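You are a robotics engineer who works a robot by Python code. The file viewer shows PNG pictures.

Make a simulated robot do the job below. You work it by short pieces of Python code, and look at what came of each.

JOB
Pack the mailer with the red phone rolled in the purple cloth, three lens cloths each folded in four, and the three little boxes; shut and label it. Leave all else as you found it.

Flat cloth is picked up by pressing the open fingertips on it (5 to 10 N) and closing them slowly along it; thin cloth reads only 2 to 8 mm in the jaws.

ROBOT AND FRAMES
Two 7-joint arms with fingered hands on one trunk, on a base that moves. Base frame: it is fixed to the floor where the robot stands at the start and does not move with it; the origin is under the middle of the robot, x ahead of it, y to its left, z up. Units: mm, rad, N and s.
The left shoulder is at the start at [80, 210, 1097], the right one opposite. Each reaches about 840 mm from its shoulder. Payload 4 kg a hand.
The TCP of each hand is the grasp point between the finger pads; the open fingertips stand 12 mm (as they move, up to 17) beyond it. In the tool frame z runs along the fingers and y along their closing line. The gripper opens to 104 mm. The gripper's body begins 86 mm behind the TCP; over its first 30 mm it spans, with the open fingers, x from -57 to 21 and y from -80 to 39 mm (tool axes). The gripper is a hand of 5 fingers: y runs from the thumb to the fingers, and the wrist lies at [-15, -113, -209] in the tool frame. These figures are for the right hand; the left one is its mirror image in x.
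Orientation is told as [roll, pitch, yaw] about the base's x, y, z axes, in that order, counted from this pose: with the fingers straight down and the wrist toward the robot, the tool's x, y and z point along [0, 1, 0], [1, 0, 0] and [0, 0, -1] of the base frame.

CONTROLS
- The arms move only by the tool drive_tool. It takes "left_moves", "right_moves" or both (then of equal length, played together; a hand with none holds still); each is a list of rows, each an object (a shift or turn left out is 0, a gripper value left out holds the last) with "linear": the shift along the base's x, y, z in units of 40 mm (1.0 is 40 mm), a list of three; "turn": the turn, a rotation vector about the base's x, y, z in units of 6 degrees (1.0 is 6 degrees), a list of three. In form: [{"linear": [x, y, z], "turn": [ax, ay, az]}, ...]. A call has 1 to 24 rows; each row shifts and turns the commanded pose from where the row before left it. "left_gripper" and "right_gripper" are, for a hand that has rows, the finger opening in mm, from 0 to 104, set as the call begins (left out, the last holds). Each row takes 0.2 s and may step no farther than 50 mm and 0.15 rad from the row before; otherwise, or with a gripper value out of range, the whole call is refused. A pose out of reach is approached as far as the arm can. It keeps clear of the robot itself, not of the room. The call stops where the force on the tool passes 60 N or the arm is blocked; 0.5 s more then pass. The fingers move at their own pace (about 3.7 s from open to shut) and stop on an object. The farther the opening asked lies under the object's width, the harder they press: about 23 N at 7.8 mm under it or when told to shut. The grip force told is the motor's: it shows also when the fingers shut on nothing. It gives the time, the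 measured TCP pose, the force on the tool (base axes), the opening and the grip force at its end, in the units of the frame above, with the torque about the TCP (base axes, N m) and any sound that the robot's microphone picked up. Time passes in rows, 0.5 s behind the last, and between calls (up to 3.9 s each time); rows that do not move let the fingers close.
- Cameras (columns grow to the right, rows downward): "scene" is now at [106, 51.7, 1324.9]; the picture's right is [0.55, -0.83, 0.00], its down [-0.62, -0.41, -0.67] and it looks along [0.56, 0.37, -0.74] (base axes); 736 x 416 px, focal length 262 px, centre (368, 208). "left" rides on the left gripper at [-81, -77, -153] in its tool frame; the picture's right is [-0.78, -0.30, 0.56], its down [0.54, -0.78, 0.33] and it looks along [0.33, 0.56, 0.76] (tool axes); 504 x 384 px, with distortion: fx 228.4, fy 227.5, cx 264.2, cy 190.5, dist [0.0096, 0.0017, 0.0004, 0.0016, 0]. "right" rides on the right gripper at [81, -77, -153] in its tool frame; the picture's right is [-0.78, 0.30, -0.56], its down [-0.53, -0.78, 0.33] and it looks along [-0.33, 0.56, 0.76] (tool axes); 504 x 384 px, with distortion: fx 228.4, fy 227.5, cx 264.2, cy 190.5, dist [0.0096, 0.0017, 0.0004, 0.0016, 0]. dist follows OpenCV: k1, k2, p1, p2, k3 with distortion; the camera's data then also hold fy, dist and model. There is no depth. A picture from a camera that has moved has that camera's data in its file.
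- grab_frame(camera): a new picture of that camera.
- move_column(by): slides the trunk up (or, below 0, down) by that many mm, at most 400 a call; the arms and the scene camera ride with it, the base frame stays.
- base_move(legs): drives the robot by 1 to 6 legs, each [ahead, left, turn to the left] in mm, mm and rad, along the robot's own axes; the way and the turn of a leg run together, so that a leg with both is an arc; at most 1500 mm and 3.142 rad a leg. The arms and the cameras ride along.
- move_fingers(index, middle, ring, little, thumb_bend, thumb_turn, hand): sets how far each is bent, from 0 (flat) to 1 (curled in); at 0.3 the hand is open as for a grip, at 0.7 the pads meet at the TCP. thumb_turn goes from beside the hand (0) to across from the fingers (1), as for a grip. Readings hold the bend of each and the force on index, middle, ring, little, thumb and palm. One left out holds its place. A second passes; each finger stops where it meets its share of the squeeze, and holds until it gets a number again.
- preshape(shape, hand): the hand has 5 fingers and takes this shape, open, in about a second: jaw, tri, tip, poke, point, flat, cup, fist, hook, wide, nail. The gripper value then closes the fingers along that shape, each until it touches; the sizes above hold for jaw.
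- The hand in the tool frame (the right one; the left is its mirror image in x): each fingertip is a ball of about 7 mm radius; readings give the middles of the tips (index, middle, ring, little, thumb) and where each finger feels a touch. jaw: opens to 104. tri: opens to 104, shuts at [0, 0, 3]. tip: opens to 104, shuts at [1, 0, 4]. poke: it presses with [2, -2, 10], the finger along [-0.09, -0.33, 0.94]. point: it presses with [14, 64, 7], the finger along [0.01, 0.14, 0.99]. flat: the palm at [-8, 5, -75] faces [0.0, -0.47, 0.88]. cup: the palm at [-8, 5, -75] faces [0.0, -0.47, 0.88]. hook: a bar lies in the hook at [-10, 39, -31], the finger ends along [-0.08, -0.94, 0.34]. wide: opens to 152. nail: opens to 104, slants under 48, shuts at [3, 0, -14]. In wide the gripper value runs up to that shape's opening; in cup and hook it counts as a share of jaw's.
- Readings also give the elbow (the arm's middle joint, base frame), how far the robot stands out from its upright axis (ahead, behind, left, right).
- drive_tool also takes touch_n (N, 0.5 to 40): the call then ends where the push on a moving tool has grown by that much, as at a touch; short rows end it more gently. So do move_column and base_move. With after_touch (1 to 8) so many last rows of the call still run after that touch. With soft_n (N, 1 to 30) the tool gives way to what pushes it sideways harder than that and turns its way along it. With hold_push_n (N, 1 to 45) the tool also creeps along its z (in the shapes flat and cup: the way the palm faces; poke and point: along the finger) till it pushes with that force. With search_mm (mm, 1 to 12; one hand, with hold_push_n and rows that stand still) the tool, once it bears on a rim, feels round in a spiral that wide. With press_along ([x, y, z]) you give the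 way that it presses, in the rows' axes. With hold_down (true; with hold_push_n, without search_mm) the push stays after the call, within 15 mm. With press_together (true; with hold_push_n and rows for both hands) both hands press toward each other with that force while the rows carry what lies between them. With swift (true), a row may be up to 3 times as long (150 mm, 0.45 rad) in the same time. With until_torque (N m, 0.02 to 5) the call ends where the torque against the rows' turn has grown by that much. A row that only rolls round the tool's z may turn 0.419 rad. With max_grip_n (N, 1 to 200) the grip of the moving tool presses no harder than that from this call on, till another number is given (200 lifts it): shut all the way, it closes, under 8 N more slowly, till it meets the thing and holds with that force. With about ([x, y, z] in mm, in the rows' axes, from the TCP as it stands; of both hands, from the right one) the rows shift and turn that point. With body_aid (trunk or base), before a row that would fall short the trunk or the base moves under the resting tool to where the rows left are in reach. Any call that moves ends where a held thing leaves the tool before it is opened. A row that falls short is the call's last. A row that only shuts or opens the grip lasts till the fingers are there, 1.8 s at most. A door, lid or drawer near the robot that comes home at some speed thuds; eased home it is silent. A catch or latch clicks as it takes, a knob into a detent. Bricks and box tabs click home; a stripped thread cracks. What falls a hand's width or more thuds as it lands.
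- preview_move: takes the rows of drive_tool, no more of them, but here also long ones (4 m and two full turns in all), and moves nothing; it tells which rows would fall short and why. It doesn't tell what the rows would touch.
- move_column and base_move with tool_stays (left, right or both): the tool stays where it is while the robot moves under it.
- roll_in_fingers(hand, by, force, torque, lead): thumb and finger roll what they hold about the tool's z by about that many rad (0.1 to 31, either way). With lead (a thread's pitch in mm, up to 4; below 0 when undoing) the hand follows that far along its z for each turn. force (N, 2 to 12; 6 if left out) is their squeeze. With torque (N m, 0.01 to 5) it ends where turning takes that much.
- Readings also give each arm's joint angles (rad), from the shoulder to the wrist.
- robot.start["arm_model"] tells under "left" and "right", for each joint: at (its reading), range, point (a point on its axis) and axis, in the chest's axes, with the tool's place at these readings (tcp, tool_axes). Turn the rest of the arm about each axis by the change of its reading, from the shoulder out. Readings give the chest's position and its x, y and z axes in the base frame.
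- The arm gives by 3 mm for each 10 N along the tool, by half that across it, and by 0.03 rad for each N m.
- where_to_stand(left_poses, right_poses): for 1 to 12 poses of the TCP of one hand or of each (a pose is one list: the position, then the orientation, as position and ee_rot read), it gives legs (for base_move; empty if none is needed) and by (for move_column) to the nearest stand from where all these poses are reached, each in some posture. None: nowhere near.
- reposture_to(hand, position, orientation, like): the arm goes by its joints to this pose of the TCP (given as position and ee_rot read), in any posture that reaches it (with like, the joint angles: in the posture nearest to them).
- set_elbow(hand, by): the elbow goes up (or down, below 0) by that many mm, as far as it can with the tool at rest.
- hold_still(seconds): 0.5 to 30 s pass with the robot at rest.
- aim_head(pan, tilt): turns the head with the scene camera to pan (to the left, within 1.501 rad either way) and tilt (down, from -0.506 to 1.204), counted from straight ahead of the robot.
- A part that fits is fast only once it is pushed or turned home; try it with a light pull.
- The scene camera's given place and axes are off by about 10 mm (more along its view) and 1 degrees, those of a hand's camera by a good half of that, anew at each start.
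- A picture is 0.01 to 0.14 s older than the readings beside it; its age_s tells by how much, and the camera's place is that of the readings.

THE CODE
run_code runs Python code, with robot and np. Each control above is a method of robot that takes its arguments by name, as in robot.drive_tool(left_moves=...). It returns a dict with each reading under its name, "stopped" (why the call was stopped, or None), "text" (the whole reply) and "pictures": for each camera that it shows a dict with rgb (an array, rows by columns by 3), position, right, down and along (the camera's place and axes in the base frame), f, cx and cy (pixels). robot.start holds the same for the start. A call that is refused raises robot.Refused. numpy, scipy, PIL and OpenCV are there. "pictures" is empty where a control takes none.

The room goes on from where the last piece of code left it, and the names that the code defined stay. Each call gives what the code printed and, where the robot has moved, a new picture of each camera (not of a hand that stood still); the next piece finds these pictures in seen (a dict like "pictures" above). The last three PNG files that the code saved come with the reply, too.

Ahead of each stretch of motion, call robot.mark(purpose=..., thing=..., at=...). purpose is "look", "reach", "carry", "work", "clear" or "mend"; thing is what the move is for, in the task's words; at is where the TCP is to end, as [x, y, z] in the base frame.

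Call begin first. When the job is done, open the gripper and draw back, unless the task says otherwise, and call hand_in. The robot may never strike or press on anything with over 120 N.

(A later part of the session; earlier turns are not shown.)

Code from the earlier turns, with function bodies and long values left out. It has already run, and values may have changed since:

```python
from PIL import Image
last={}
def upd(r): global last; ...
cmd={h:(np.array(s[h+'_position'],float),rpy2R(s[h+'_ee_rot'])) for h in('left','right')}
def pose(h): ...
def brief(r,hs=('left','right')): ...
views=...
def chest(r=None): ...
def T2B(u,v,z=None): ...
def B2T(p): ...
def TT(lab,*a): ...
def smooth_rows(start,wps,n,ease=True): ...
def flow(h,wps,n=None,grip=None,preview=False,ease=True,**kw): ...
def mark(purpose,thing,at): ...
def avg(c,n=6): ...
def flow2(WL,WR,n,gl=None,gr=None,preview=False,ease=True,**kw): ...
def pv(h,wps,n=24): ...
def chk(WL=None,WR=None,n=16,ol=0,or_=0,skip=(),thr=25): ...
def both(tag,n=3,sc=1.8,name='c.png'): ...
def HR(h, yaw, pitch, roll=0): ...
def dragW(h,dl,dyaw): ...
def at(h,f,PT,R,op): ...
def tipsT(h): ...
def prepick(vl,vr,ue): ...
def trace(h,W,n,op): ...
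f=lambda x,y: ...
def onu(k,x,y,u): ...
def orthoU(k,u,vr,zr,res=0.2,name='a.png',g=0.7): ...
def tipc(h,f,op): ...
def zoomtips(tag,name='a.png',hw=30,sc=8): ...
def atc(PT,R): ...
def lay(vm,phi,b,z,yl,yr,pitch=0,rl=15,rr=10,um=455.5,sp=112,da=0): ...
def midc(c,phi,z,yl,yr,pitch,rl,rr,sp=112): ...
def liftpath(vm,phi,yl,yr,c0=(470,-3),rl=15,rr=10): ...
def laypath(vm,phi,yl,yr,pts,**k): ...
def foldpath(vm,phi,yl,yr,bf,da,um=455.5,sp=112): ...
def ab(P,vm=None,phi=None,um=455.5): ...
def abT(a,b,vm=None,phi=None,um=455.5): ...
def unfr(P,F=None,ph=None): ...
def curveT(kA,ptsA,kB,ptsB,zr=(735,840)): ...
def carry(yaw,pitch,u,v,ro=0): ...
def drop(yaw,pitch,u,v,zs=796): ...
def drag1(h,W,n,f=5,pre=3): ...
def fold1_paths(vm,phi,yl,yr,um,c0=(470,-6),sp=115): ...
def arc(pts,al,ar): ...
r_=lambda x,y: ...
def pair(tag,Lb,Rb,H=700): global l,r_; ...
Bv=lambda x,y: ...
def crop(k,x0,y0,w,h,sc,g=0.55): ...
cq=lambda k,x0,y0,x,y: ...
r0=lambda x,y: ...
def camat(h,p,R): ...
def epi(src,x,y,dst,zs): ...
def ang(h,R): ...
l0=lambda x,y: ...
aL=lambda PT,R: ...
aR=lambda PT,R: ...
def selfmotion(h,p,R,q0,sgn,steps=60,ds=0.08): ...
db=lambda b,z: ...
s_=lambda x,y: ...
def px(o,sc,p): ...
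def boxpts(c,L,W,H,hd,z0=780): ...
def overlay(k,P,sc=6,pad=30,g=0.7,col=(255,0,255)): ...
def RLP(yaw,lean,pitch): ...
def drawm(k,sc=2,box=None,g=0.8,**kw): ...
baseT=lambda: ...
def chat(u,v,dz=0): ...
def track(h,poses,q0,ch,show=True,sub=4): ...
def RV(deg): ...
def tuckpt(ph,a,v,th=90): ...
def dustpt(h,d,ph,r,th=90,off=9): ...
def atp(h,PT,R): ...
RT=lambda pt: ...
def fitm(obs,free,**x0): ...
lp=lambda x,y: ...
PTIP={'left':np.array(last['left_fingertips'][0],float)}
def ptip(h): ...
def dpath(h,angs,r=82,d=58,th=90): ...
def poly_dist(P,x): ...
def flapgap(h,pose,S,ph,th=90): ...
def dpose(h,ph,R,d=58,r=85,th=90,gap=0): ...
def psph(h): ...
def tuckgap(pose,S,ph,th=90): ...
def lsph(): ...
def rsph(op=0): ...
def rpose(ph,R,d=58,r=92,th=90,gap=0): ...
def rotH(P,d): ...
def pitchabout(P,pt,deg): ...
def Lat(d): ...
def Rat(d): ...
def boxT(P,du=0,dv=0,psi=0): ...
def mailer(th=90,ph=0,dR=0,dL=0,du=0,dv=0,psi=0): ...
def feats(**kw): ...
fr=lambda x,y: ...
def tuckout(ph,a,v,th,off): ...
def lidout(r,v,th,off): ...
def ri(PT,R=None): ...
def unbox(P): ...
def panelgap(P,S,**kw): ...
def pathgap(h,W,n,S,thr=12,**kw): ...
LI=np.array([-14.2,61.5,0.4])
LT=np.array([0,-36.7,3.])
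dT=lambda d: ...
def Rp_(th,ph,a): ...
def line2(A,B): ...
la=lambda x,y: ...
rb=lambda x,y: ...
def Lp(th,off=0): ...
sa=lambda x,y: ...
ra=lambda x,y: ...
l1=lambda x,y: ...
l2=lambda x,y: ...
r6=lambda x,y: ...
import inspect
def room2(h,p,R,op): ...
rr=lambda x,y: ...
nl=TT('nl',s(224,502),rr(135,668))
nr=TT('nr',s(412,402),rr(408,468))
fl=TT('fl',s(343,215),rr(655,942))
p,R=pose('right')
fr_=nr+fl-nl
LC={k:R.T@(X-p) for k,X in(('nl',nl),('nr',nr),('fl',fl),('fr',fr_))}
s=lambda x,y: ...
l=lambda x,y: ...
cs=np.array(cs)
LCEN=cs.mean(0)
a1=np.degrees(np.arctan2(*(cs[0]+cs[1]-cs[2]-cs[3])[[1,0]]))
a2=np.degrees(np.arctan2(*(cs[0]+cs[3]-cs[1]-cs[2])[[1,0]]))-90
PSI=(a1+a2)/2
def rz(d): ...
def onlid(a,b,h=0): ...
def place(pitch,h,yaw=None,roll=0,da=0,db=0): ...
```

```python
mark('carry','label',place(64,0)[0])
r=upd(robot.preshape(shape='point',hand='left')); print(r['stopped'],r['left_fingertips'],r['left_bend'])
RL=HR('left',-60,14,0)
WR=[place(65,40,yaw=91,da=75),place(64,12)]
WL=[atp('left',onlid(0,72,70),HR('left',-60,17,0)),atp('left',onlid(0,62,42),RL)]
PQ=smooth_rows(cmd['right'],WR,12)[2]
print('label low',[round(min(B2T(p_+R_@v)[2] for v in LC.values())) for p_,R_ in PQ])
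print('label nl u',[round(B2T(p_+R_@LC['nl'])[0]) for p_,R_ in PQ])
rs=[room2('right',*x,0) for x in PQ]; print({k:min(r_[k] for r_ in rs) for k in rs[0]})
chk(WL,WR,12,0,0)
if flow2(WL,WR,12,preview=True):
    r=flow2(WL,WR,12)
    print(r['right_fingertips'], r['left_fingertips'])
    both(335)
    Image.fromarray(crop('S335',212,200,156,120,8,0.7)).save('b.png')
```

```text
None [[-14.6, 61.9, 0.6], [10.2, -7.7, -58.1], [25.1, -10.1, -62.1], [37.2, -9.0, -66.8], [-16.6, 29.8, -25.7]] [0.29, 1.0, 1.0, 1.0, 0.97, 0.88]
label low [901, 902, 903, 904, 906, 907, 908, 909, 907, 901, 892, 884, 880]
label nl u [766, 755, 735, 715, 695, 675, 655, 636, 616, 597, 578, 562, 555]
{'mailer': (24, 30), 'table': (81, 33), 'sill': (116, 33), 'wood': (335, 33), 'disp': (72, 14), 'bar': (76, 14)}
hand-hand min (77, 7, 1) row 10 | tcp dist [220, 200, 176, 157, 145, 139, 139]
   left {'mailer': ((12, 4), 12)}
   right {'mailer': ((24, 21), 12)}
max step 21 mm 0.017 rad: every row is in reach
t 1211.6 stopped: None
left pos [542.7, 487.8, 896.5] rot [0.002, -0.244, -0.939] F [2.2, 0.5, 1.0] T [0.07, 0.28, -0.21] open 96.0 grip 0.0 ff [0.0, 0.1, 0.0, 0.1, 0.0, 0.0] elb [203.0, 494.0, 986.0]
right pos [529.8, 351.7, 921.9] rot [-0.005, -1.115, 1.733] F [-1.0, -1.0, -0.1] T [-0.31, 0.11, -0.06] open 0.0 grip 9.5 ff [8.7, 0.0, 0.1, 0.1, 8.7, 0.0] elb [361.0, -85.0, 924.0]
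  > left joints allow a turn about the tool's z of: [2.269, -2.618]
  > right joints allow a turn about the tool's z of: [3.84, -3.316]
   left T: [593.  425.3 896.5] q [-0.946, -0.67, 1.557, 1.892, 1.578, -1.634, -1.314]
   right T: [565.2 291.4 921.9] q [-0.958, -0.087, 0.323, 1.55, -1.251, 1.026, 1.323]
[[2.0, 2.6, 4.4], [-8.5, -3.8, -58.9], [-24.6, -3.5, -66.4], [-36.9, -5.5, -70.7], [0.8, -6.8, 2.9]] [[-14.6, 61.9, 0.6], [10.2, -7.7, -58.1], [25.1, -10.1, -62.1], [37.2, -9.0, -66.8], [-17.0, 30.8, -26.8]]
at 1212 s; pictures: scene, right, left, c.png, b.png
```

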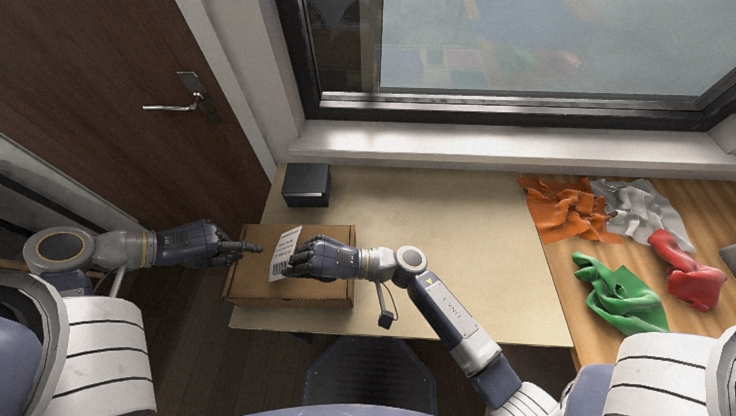

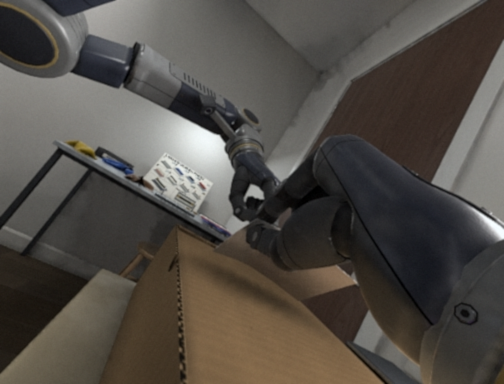

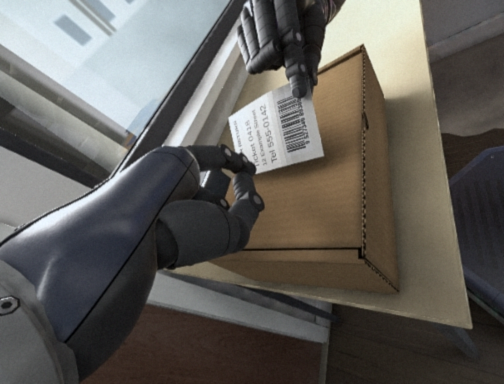

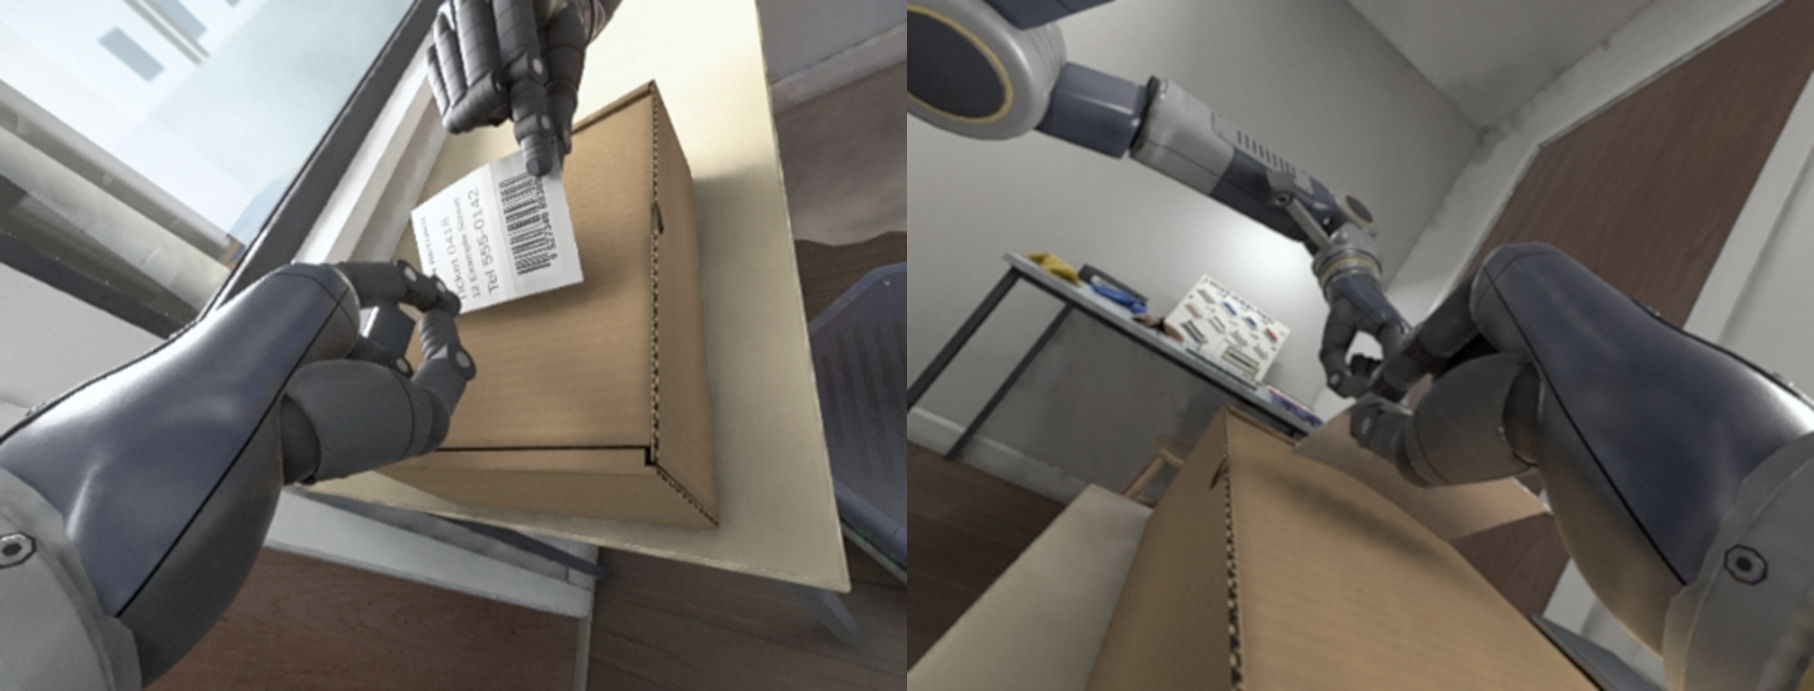

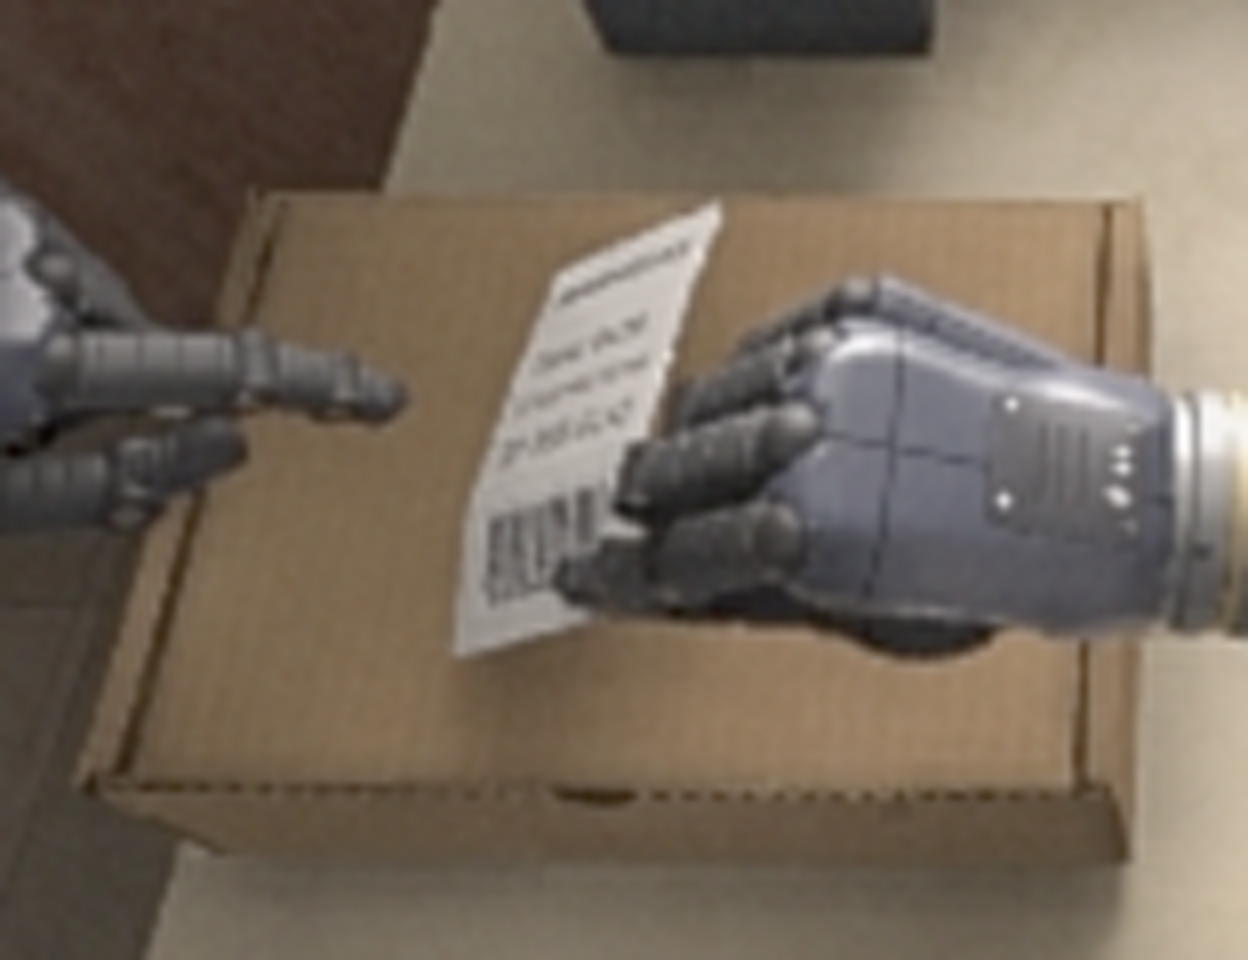

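```python
s=lambda x,y:('S335',*px((212,200),8,(x,y))); l=lambda x,y:('L335',*f(x,y)); rr=lambda x,y:('R335',*fr(x,y))
nl=TT('nl',s(456,656),l(583,281),rr(1292,452)); fl=TT('fl',s(556,272),rr(1448,541)); fr2=TT('fr',s(722,202),l(411,211))
d=B2T(fl)-B2T(nl); print('heading',np.degrees(np.arctan2(d[1],d[0])),'want',PSI, onlid(-57,38),onlid(57,38))
```

```text
nl [556.  341.  879.5] [0.8, 0.3, 0.7]
fl [668.4 340.8 878.2] [1.0, 1.0]
fr [668.6 282.4 926.4] [0.5, 0.5]
heading -0.14466197198706252 want 2.837746740429531 [554.7 339.3 868.6] [668.5 344.9 868.6]
at 1212 s; pictures: none, as the robot has not moved
```

```python
p,R=pose('right')
for k,X in(('nl',nl),('fl',fl),('fr',fr2)): LC[k]=R.T@(X-p)
w=place(63,-2,yaw=90+PSI+2.8,roll=-0.7)
print({k:B2T(w[0]+w[1]@v) for k,v in LC.items()},room2('right',*w,0)['mailer'],B2T(w[0]))
w1=place(63.5,4,yaw=90+PSI+2.8,roll=-0.7)
r=flow('right',[w1,w],5)
both(336)
Image.fromarray(crop('S336',212,200,156,120,8,0.7)).save('b.png')
```

```text
{'nl': array([555.4, 339.4, 866.7]), 'nr': array([558.4, 280. , 915.1]), 'fl': array([667.8, 344.8, 866.6]), 'fr': array([670.3, 287.2, 915.7])} (13, 30) [566.6 291.  909.9]
t 1212.9 stopped: None
right pos [531.8, 351.1, 909.2] rot [-0.031, -1.105, 1.805] F [-3.3, -2.8, 1.4] T [-0.59, 0.03, -0.46] open 0.0 grip 10.3 ff [8.9, 0.0, 0.1, 0.0, 8.7, 0.1] elb [366.0, -74.0, 922.0]
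  > right joints allow a turn about the tool's z of: [0.873, -3.316]
   T: [567.1 290.6 909.2] q [-0.942, -0.047, 0.346, 1.482, -1.285, 1.117, 1.314]
at 1213 s; pictures: scene, right, c.png, b.png
```

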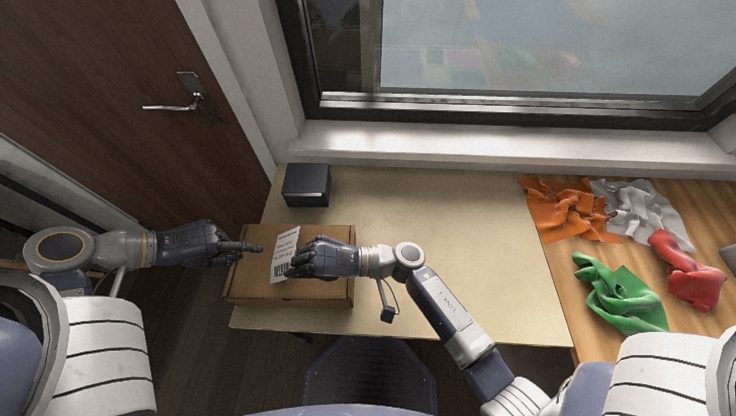

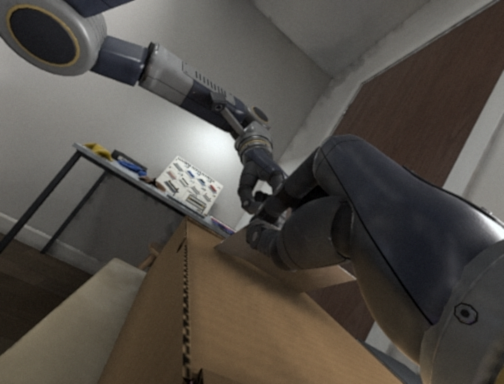

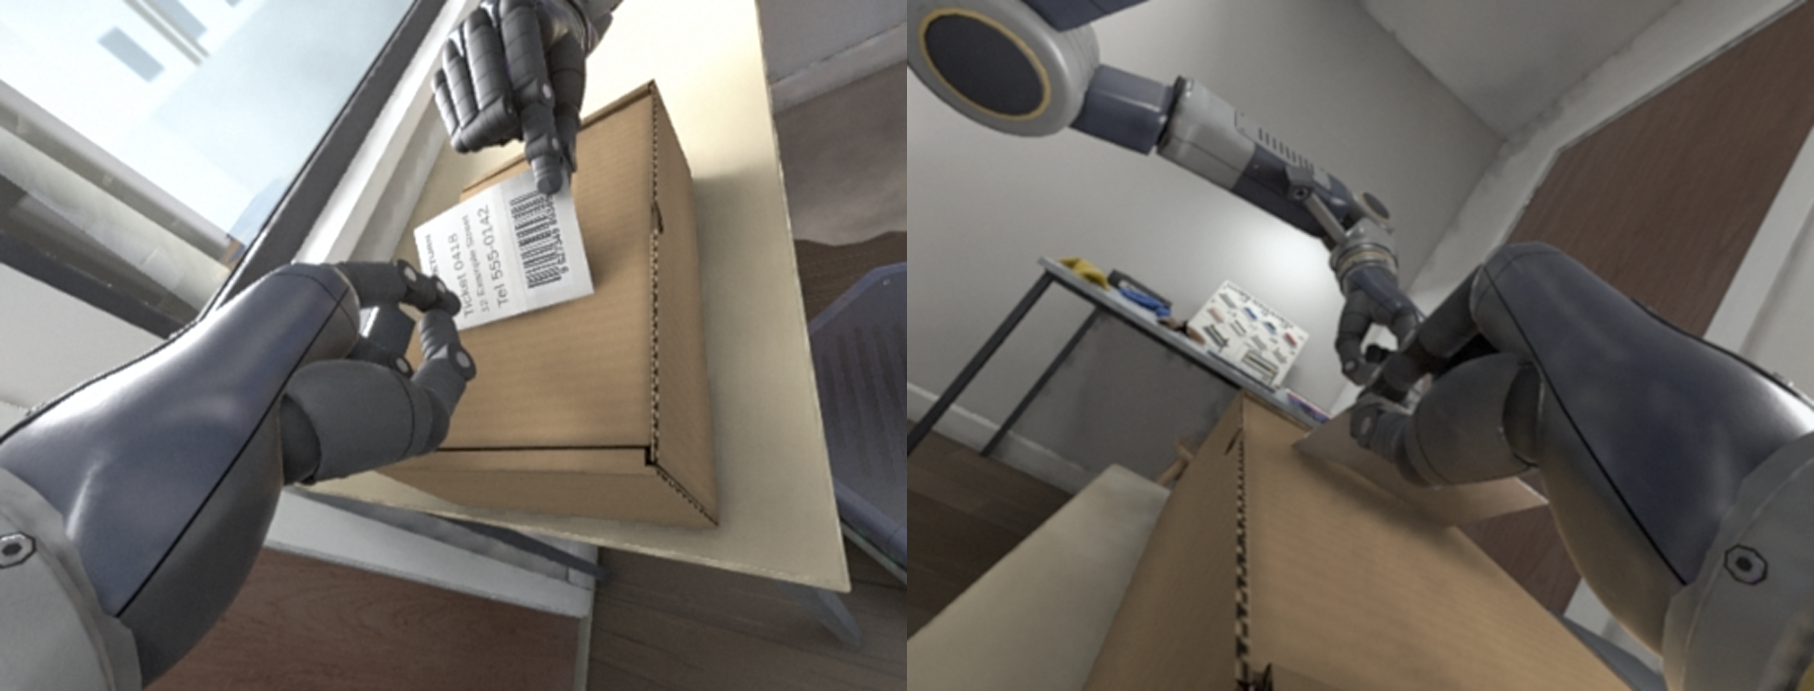

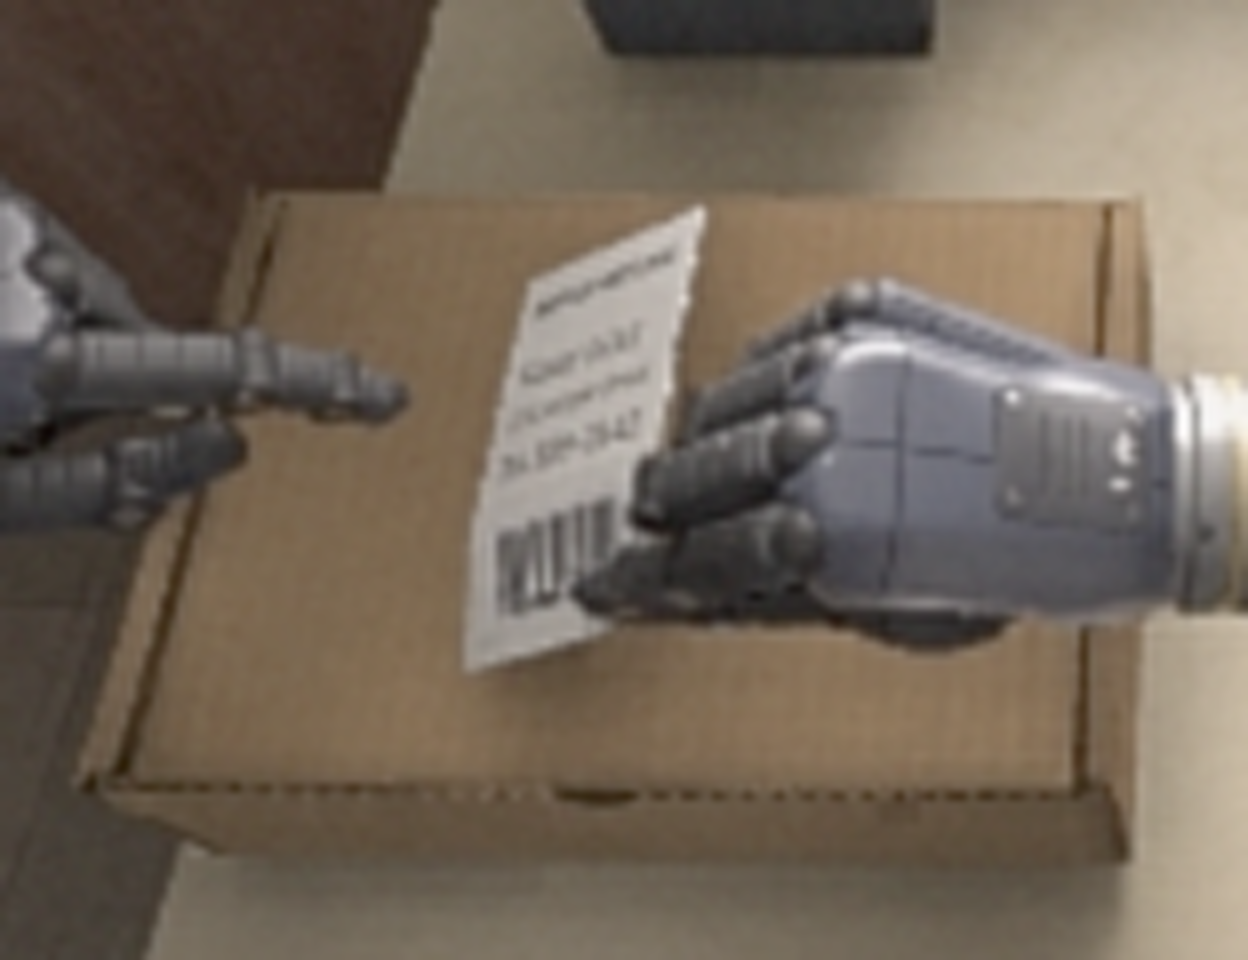

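```python
s=lambda x,y:('S336',*px((212,200),8,(x,y))); l=lambda x,y:('L336',*f(x,y)); rr=lambda x,y:('R336',*fr(x,y))
nl=B2T(TT('nl',s(467,672),l(594,292),rr(1295,445))); fl=B2T(TT('fl',s(528,282),rr(1452,527)))
d=fl-nl; print('heading',np.degrees(np.arctan2(d[1],d[0])))
m=(nl+fl)/2; pin=m+rz(PSI)@np.array([3,-6.,0]); pin[2]=LCEN[2]; print(pin)
PTIP['left']=np.array([-14.6,61.9,0.6])
WL=[atp('left',pin+[0,7,30],RL),atp('left',pin+[0,0,17],RL),atp('left',pin+[0,0,1],RL)]
chk(WL,None,8,0,0)
mark('work','label',WL[-1][0])
r=flow('left',WL,8); print(r['left_fingertips'][0],tipsT('left')[0],r['left_touch'])
both(337)
Image.fromarray(crop('S337',212,200,156,120,8,0.7)).save('b.png')
```

```text
nl [555.  341.  869.6] [1.1, 0.6, 1.4]
fl [667.8 349.3 874. ] [2.2, 2.2]
heading 4.207634656366984
[614.7 339.4 868.6]
hand-hand min (49, 7, 2) row 6 | tcp dist [137, 127, 119, 121, 125]
   left {'mailer': ((-10, 5), 8)}
   right {'mailer': ((13, 21), 0)}
t 1215.0 stopped: None
left pos [549.3, 462.8, 857.3] rot [0.0, -0.257, -0.941] F [0.7, 0.9, 5.5] T [-0.29, -0.11, -0.26] open 0.0 grip 0.0 ff [5.0, 0.0, 0.0, 0.0, 0.0, 0.0] elb [202.0, 467.0, 974.1]
  > left joints allow a turn about the tool's z of: [2.443, -2.793]
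   T: [596.8 399.7 857.3] q [-0.836, -0.59, 1.368, 1.869, 1.475, -1.562, -1.391]
[-15.1, 65.8, -0.5] [615.2 337.1 874.5] [[-16.8, 68.0, 3.7], None, None, None, None]
at 1215 s; pictures: scene, left, c.png, b.png
```

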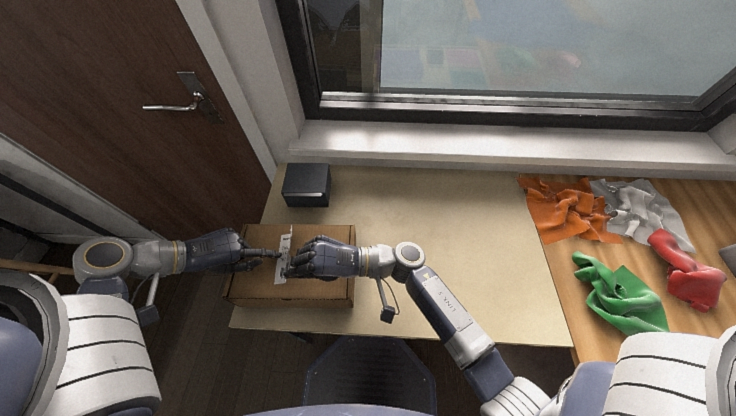

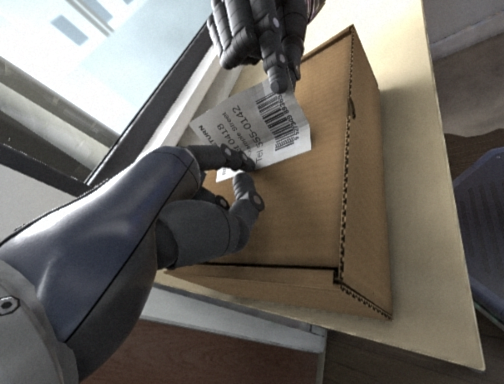

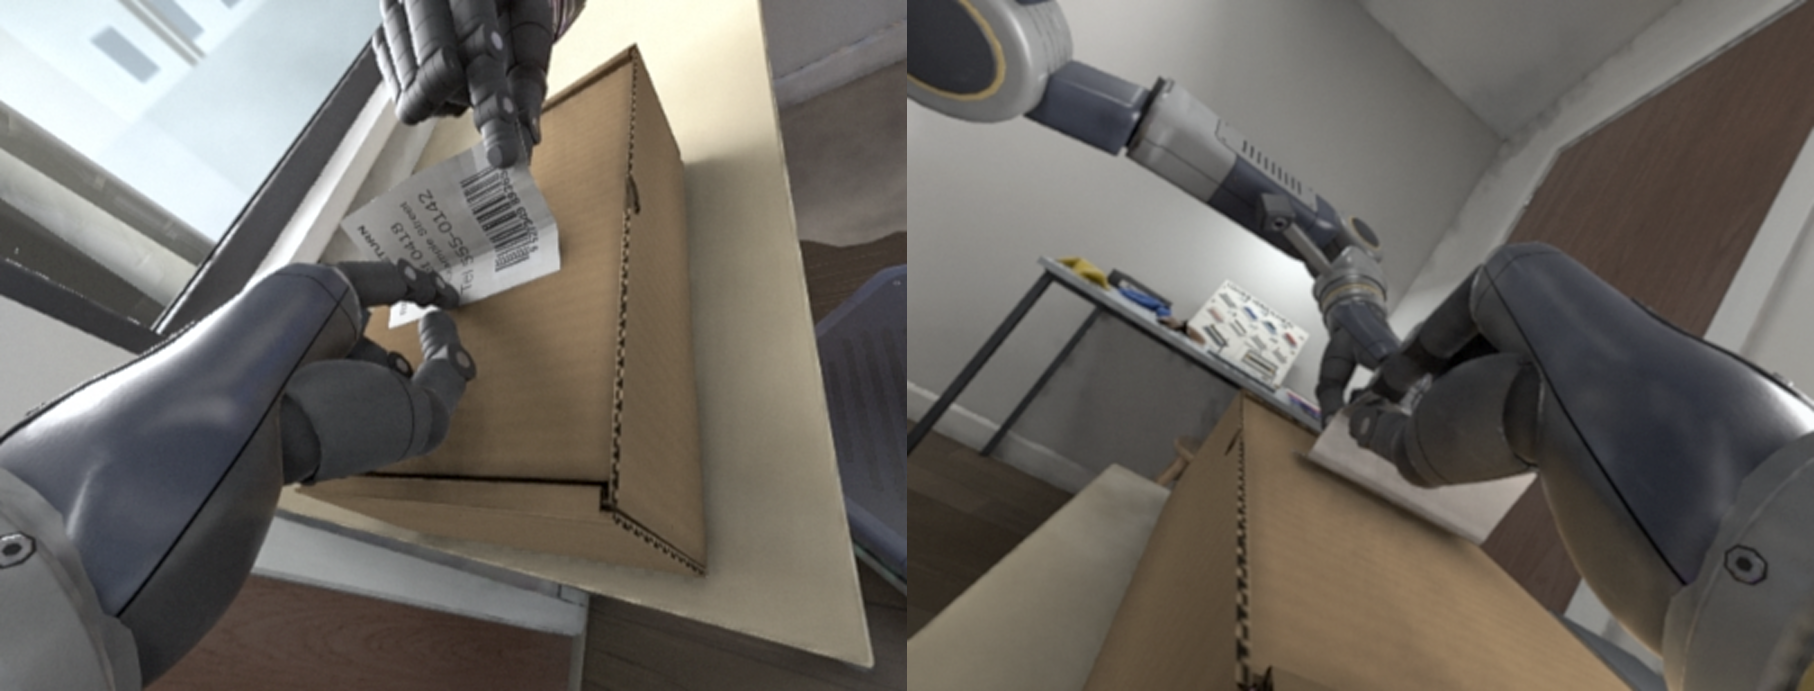

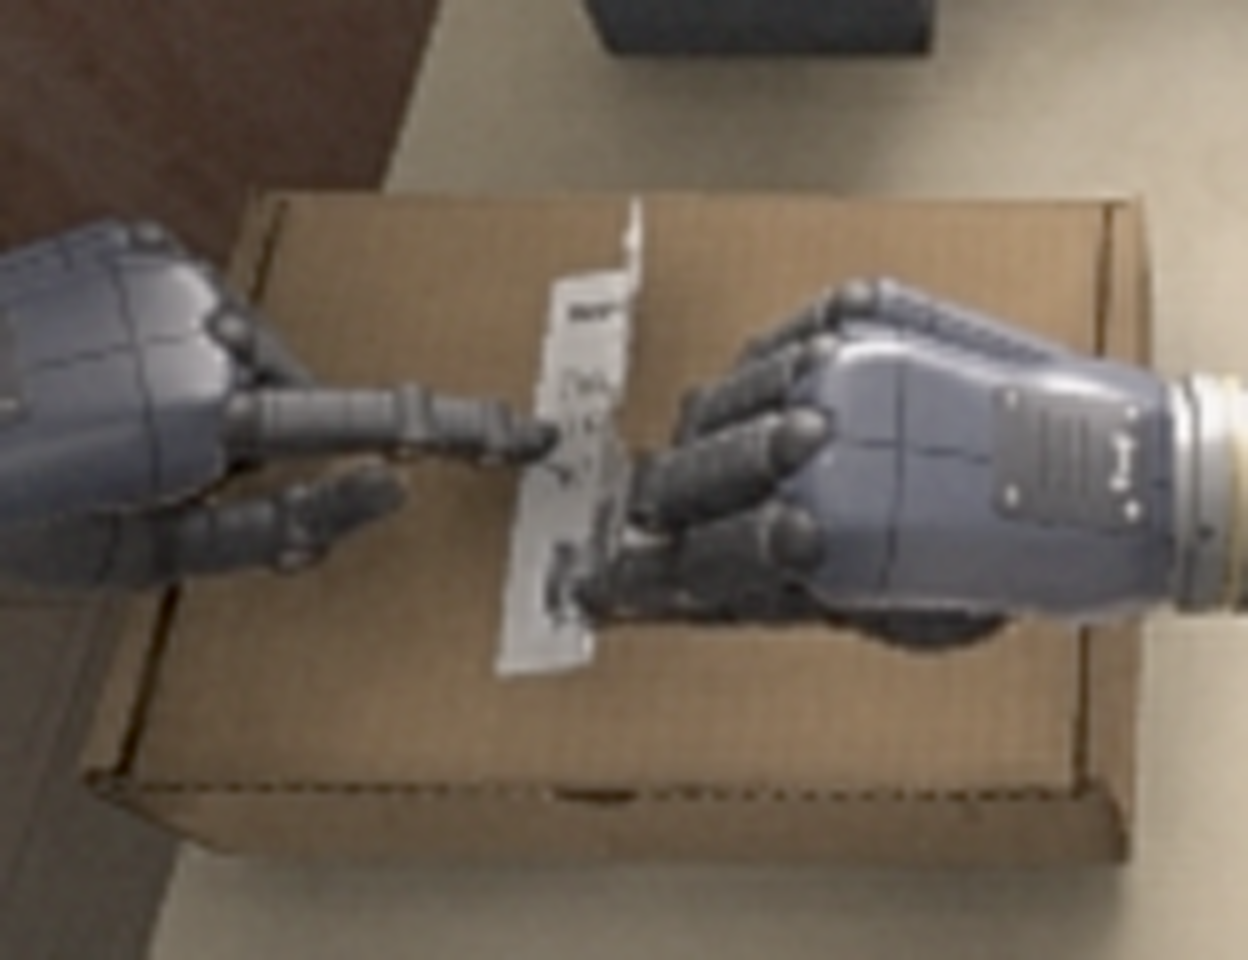

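```python
Image.fromarray(crop('L337',175,60,160,140,8,0.8)).save('a.png')
Image.fromarray(crop('R337',190,190,180,130,7,0.6)).save('d.png')
s=lambda x,y:('S337',*px((212,200),8,(x,y))); l=lambda x,y:('L337',*f(x,y)); rr=lambda x,y:('R337',*fr(x,y))
TT('nl',s(497,674),l(560,270)); TT('fl',s(553,281),l(388,328)); TT('fr',s(638,200),l(340,223)); TT('bend',s(592,662),l(557,228));
```

```text
nl [554.  332.9 869.2] [0.3, 0.3]
fl [667.5 344.3 872.8] [0.6, 0.6]
fr [668.3 306.  926.3] [1.2, 1.2]
bend [558.2 307.6 872.1] [0.6, 0.6]
at 1215 s; pictures: a.png, d.png
```

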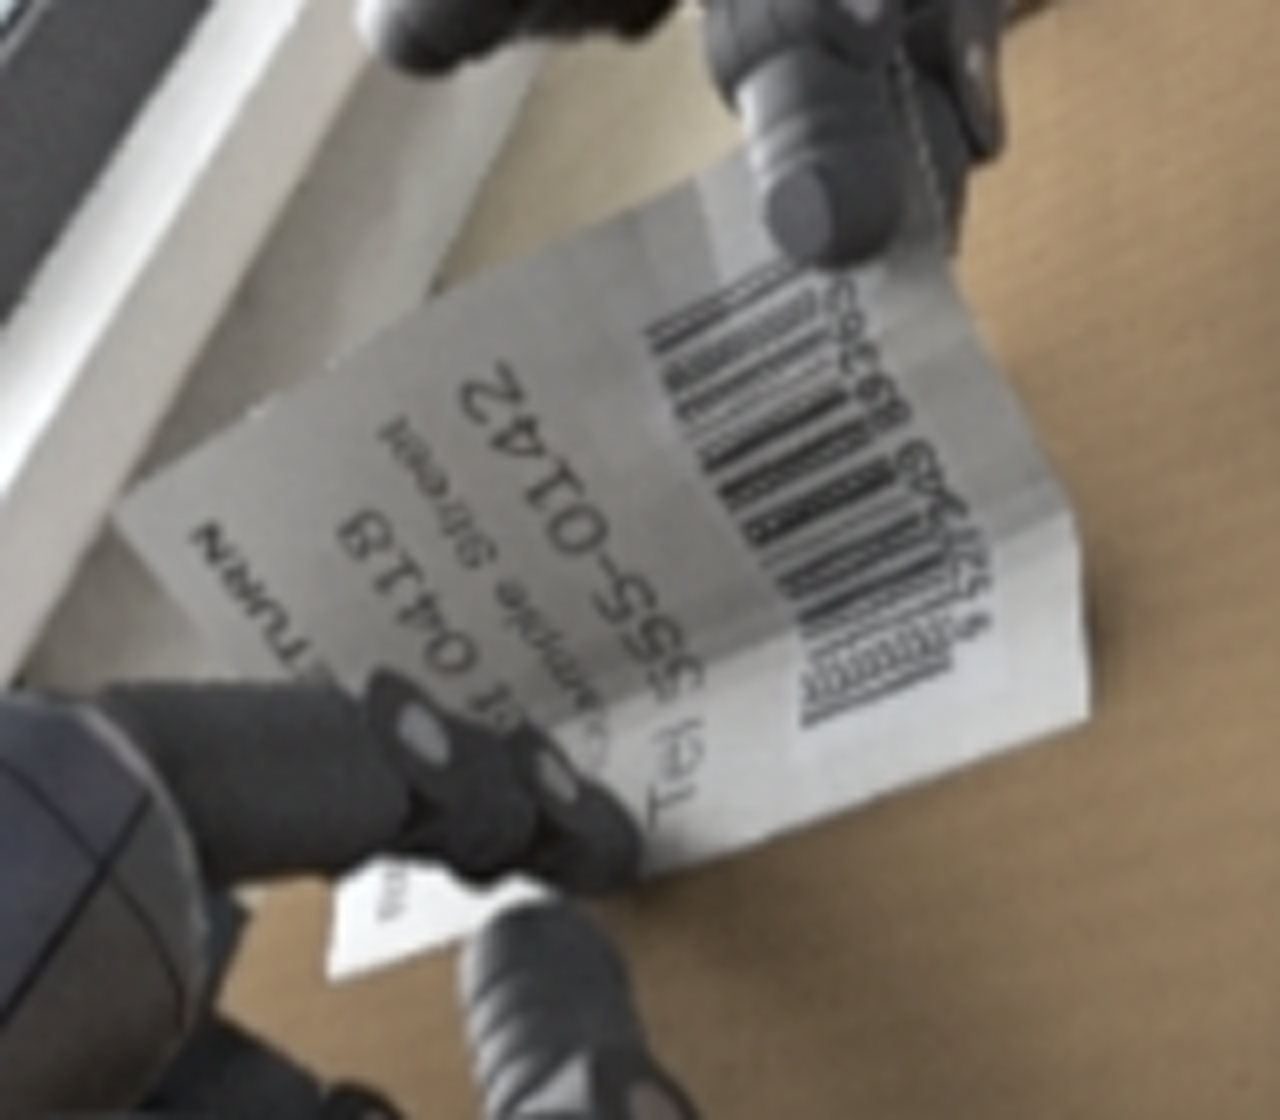

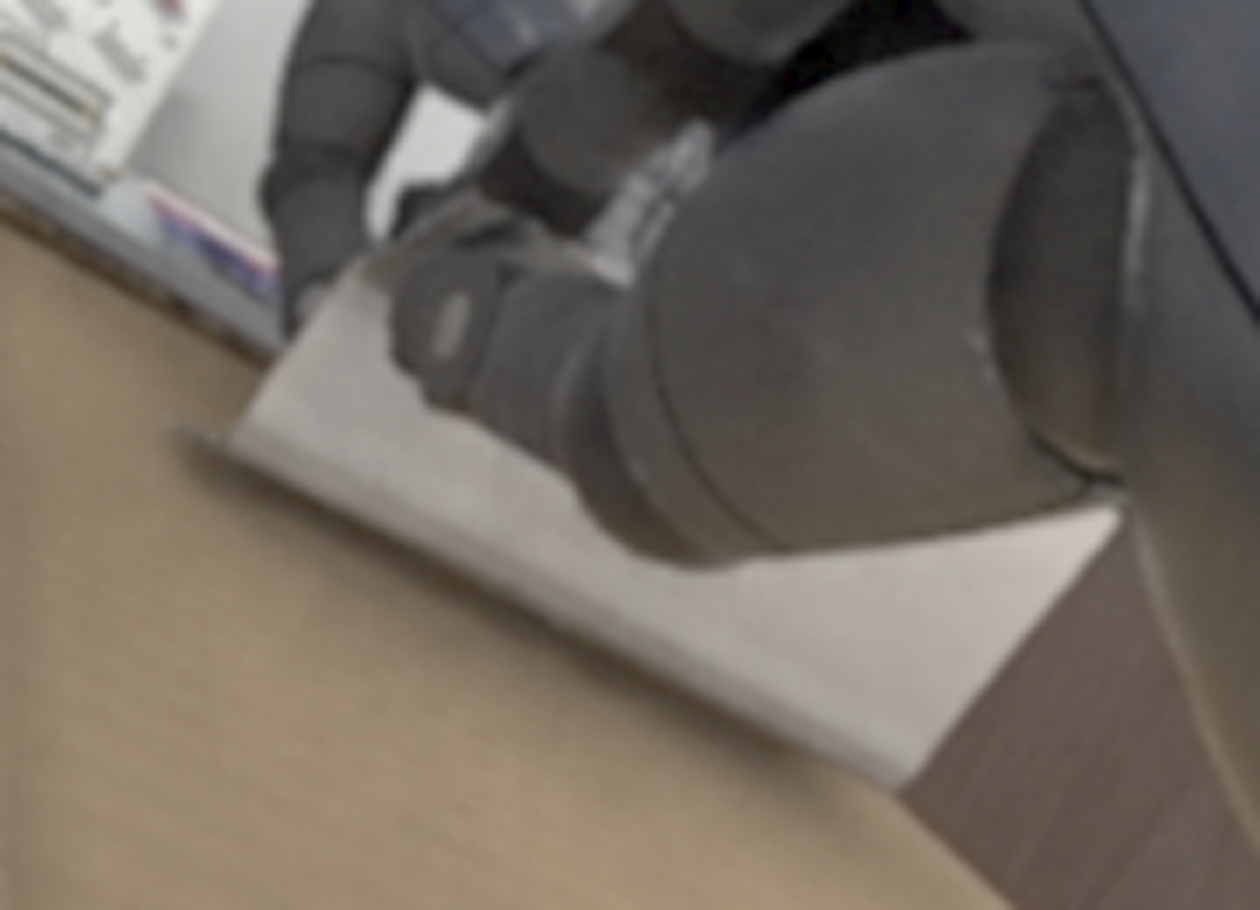

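```python
W=[atc((568,280,902),HR('right',95,58,0)),atc((569,262,897),HR('right',94,53,0)),atc((571,236,903),HR('right',93,50,0))]
PQ=smooth_rows(cmd['right'],W,10)[2]
print([room2('right',*x,16)['mailer'] for x in PQ])
mark('clear','label',W[-1][0])
rows,end,_=smooth_rows(cmd['right'],W,10)
r=upd(robot.drive_tool(right_moves=[{'linear':[0,0,0]}]*2+rows,right_gripper=16)); cmd['right']=pose('right') if r['stopped'] else end
brief(r); print(tipsT('right'),tipsT('left')[0])
both(338)
Image.fromarray(crop('S338',212,200,156,120,8,0.7)).save('b.png')
```

```text
[(13, 30), (13, 30), (12, 8), (10, 8), (8, 8), (7, 8), (5, 8), (6, 8), (8, 8), (10, 8), (12, 8)]
t 1218.7 stopped: None
left pos [549.5, 462.2, 857.4] rot [0.002, -0.257, -0.939] F [0.4, 0.4, 5.7] T [-0.13, -0.21, -0.1] open 96.0 grip 0.2 ff [4.9, 0.0, 0.0, 0.0, 0.1, 0.0] elb [202.0, 467.0, 974.1]
right pos [541.7, 294.2, 905.0] rot [0.003, -0.873, 1.733] F [-2.5, -0.4, 2.8] T [-0.76, 0.01, -0.3] open 17.4 grip 0.1 ff [0.0, 0.0, 0.0, 0.1, 0.7, 0.0] elb [348.0, -105.0, 928.0]
  > right joints allow a turn about the tool's z of: [0.698, -4.014]
(array([570.7, 245.3, 913.9]), array([570.2, 223.5, 889.2])) [615.8 340.6 872.6]
at 1219 s; pictures: scene, right, left, c.png, b.png
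```

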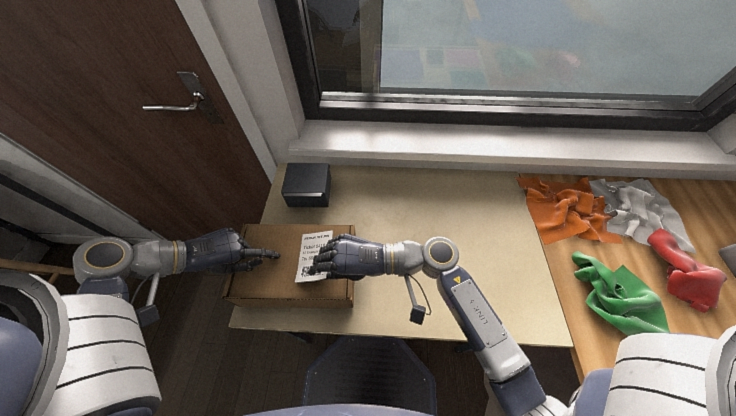

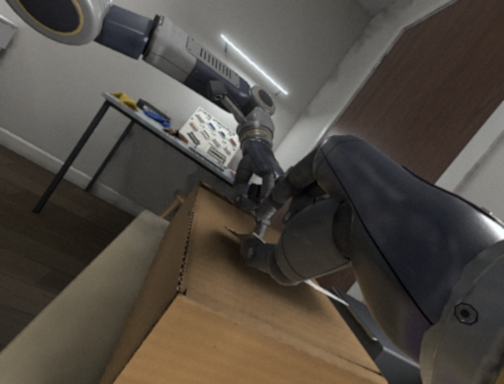

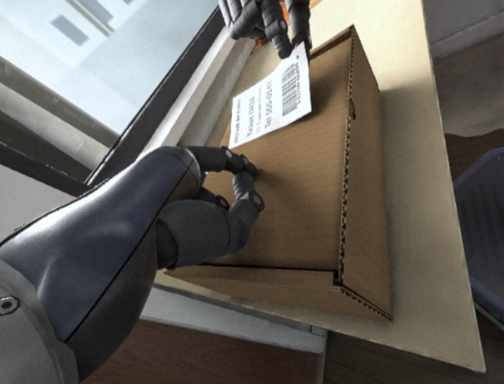

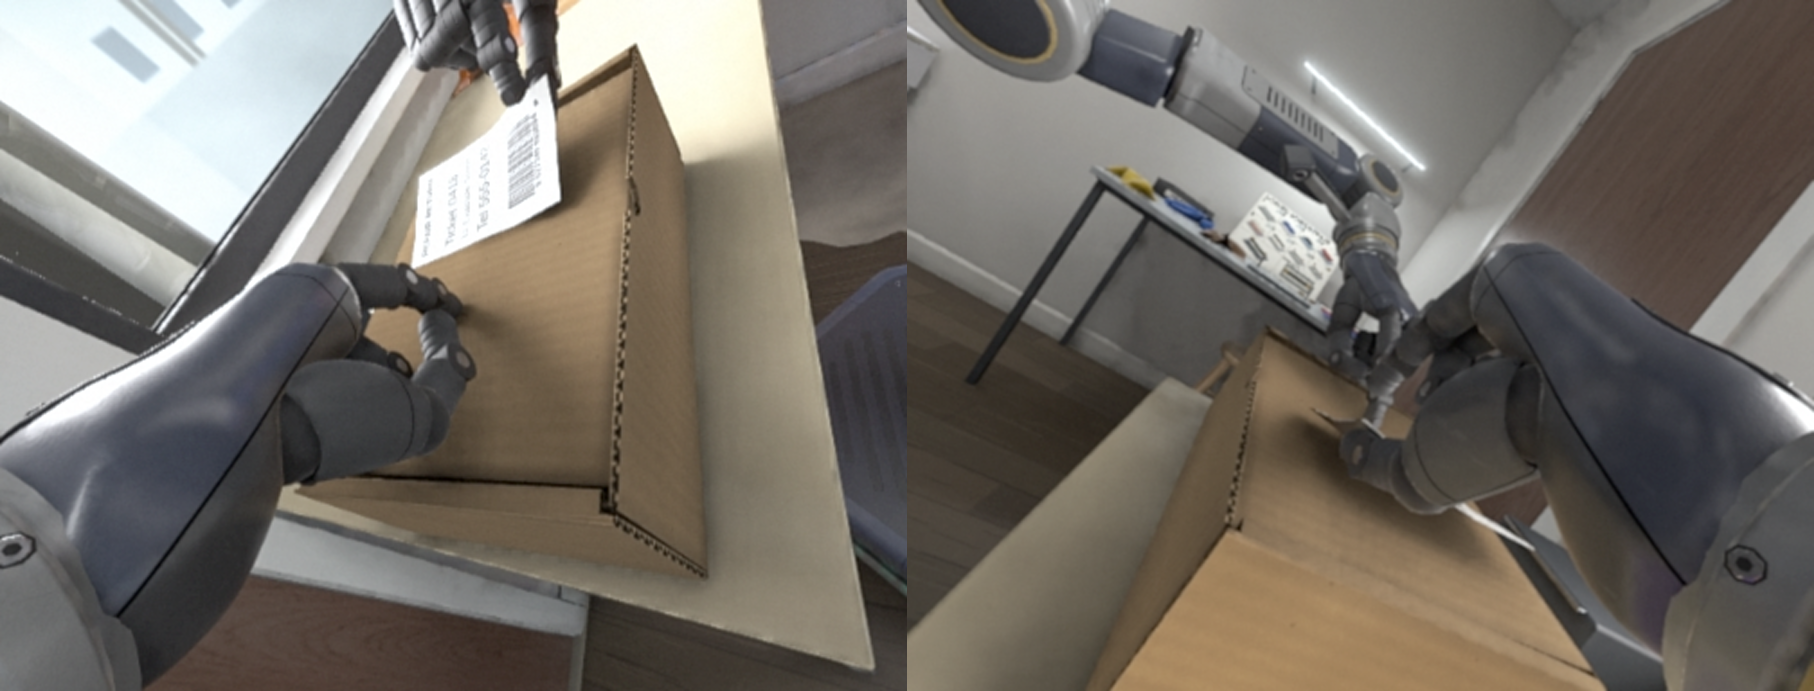

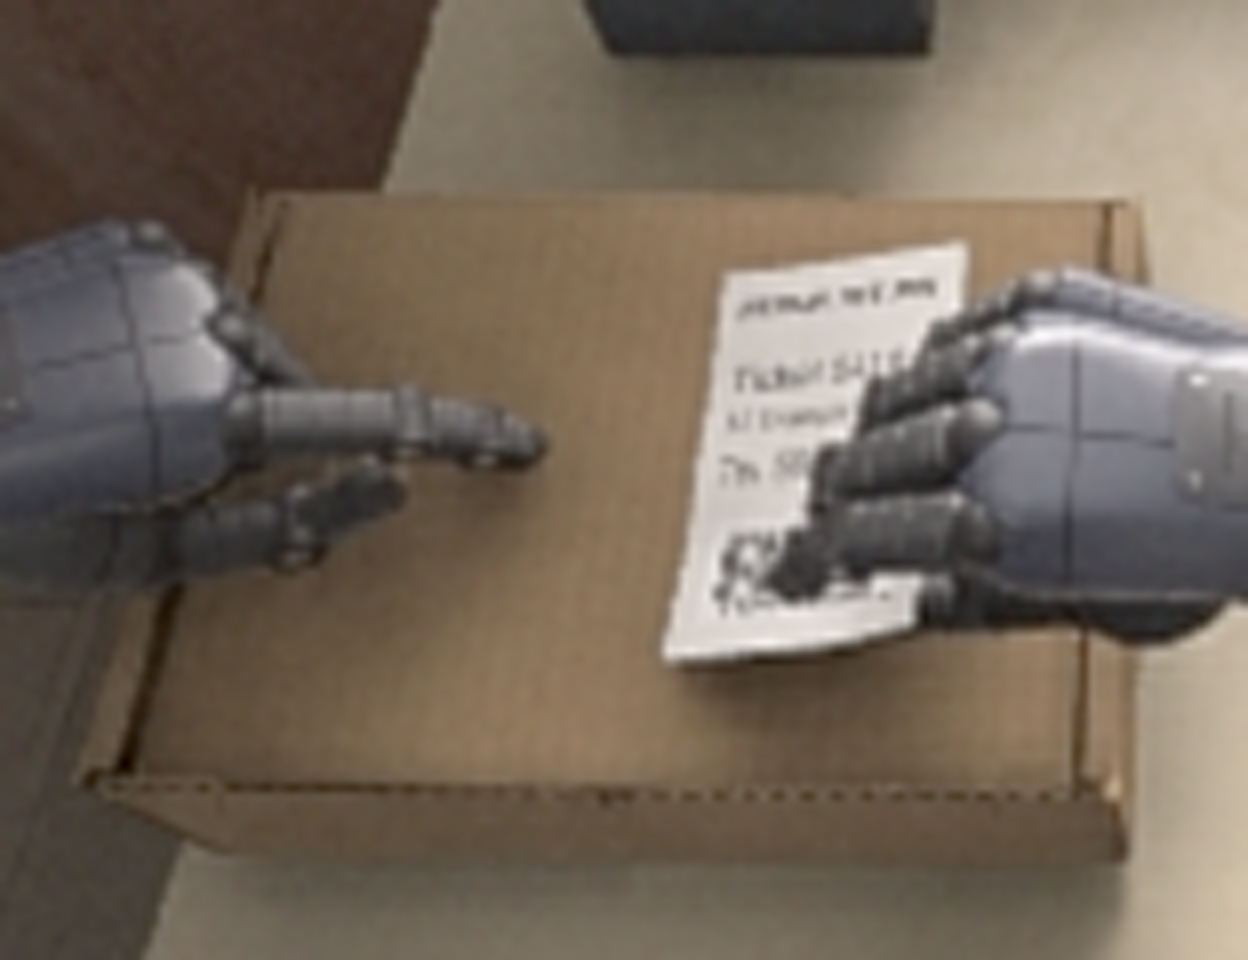

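```python
views['L338']=('left',avg('left',6)); views['R338']=('right',avg('right',6))
Image.fromarray(crop('L338',220,20,120,140,9,1.0)).save('a.png')
Image.fromarray(crop('R338',205,185,160,130,8,0.55)).save('d.png')
print(last['right_fingertips'],last['right_touch'],last['right_finger forces'],last['right_bend'])
s=lambda x,y:('S338',*px((212,200),8,(x,y))); l=lambda x,y:('L338',*f(x,y)); rr=lambda x,y:('R338',*fr(x,y))
TT('nl',s(664,660),l(560,202),rr(1311,408)); TT('fl',s(724,273),l(412,266)); TT('fr',s(967,241),l(419,177),rr(1533,549)); TT('nr',l(547,73),rr(1375,400));
```

```text
[[-0.6, 14.7, 3.7], [-8.2, -3.8, -47.0], [-25.0, -7.1, -55.9], [-35.9, -8.3, -61.7], [1.0, -18.2, 2.9]] [None, None, None, None, [-0.2, -11.6, 2.5]] [0.0, 0.0, 0.0, 0.1, 0.7, 0.0] [0.63, 0.93, 0.95, 0.96, 0.63, 1.0]
nl [560.1 288.3 872.5] [1.0, 0.5, 0.6]
fl [671.8 293.5 873.2] [0.5, 0.5]
fr [677.4 221.4 891.9] [0.7, 0.9, 1.1]
nr [563.3 224.3 907.7] [3.0, 3.0]
at 1219 s; pictures: a.png, d.png
```

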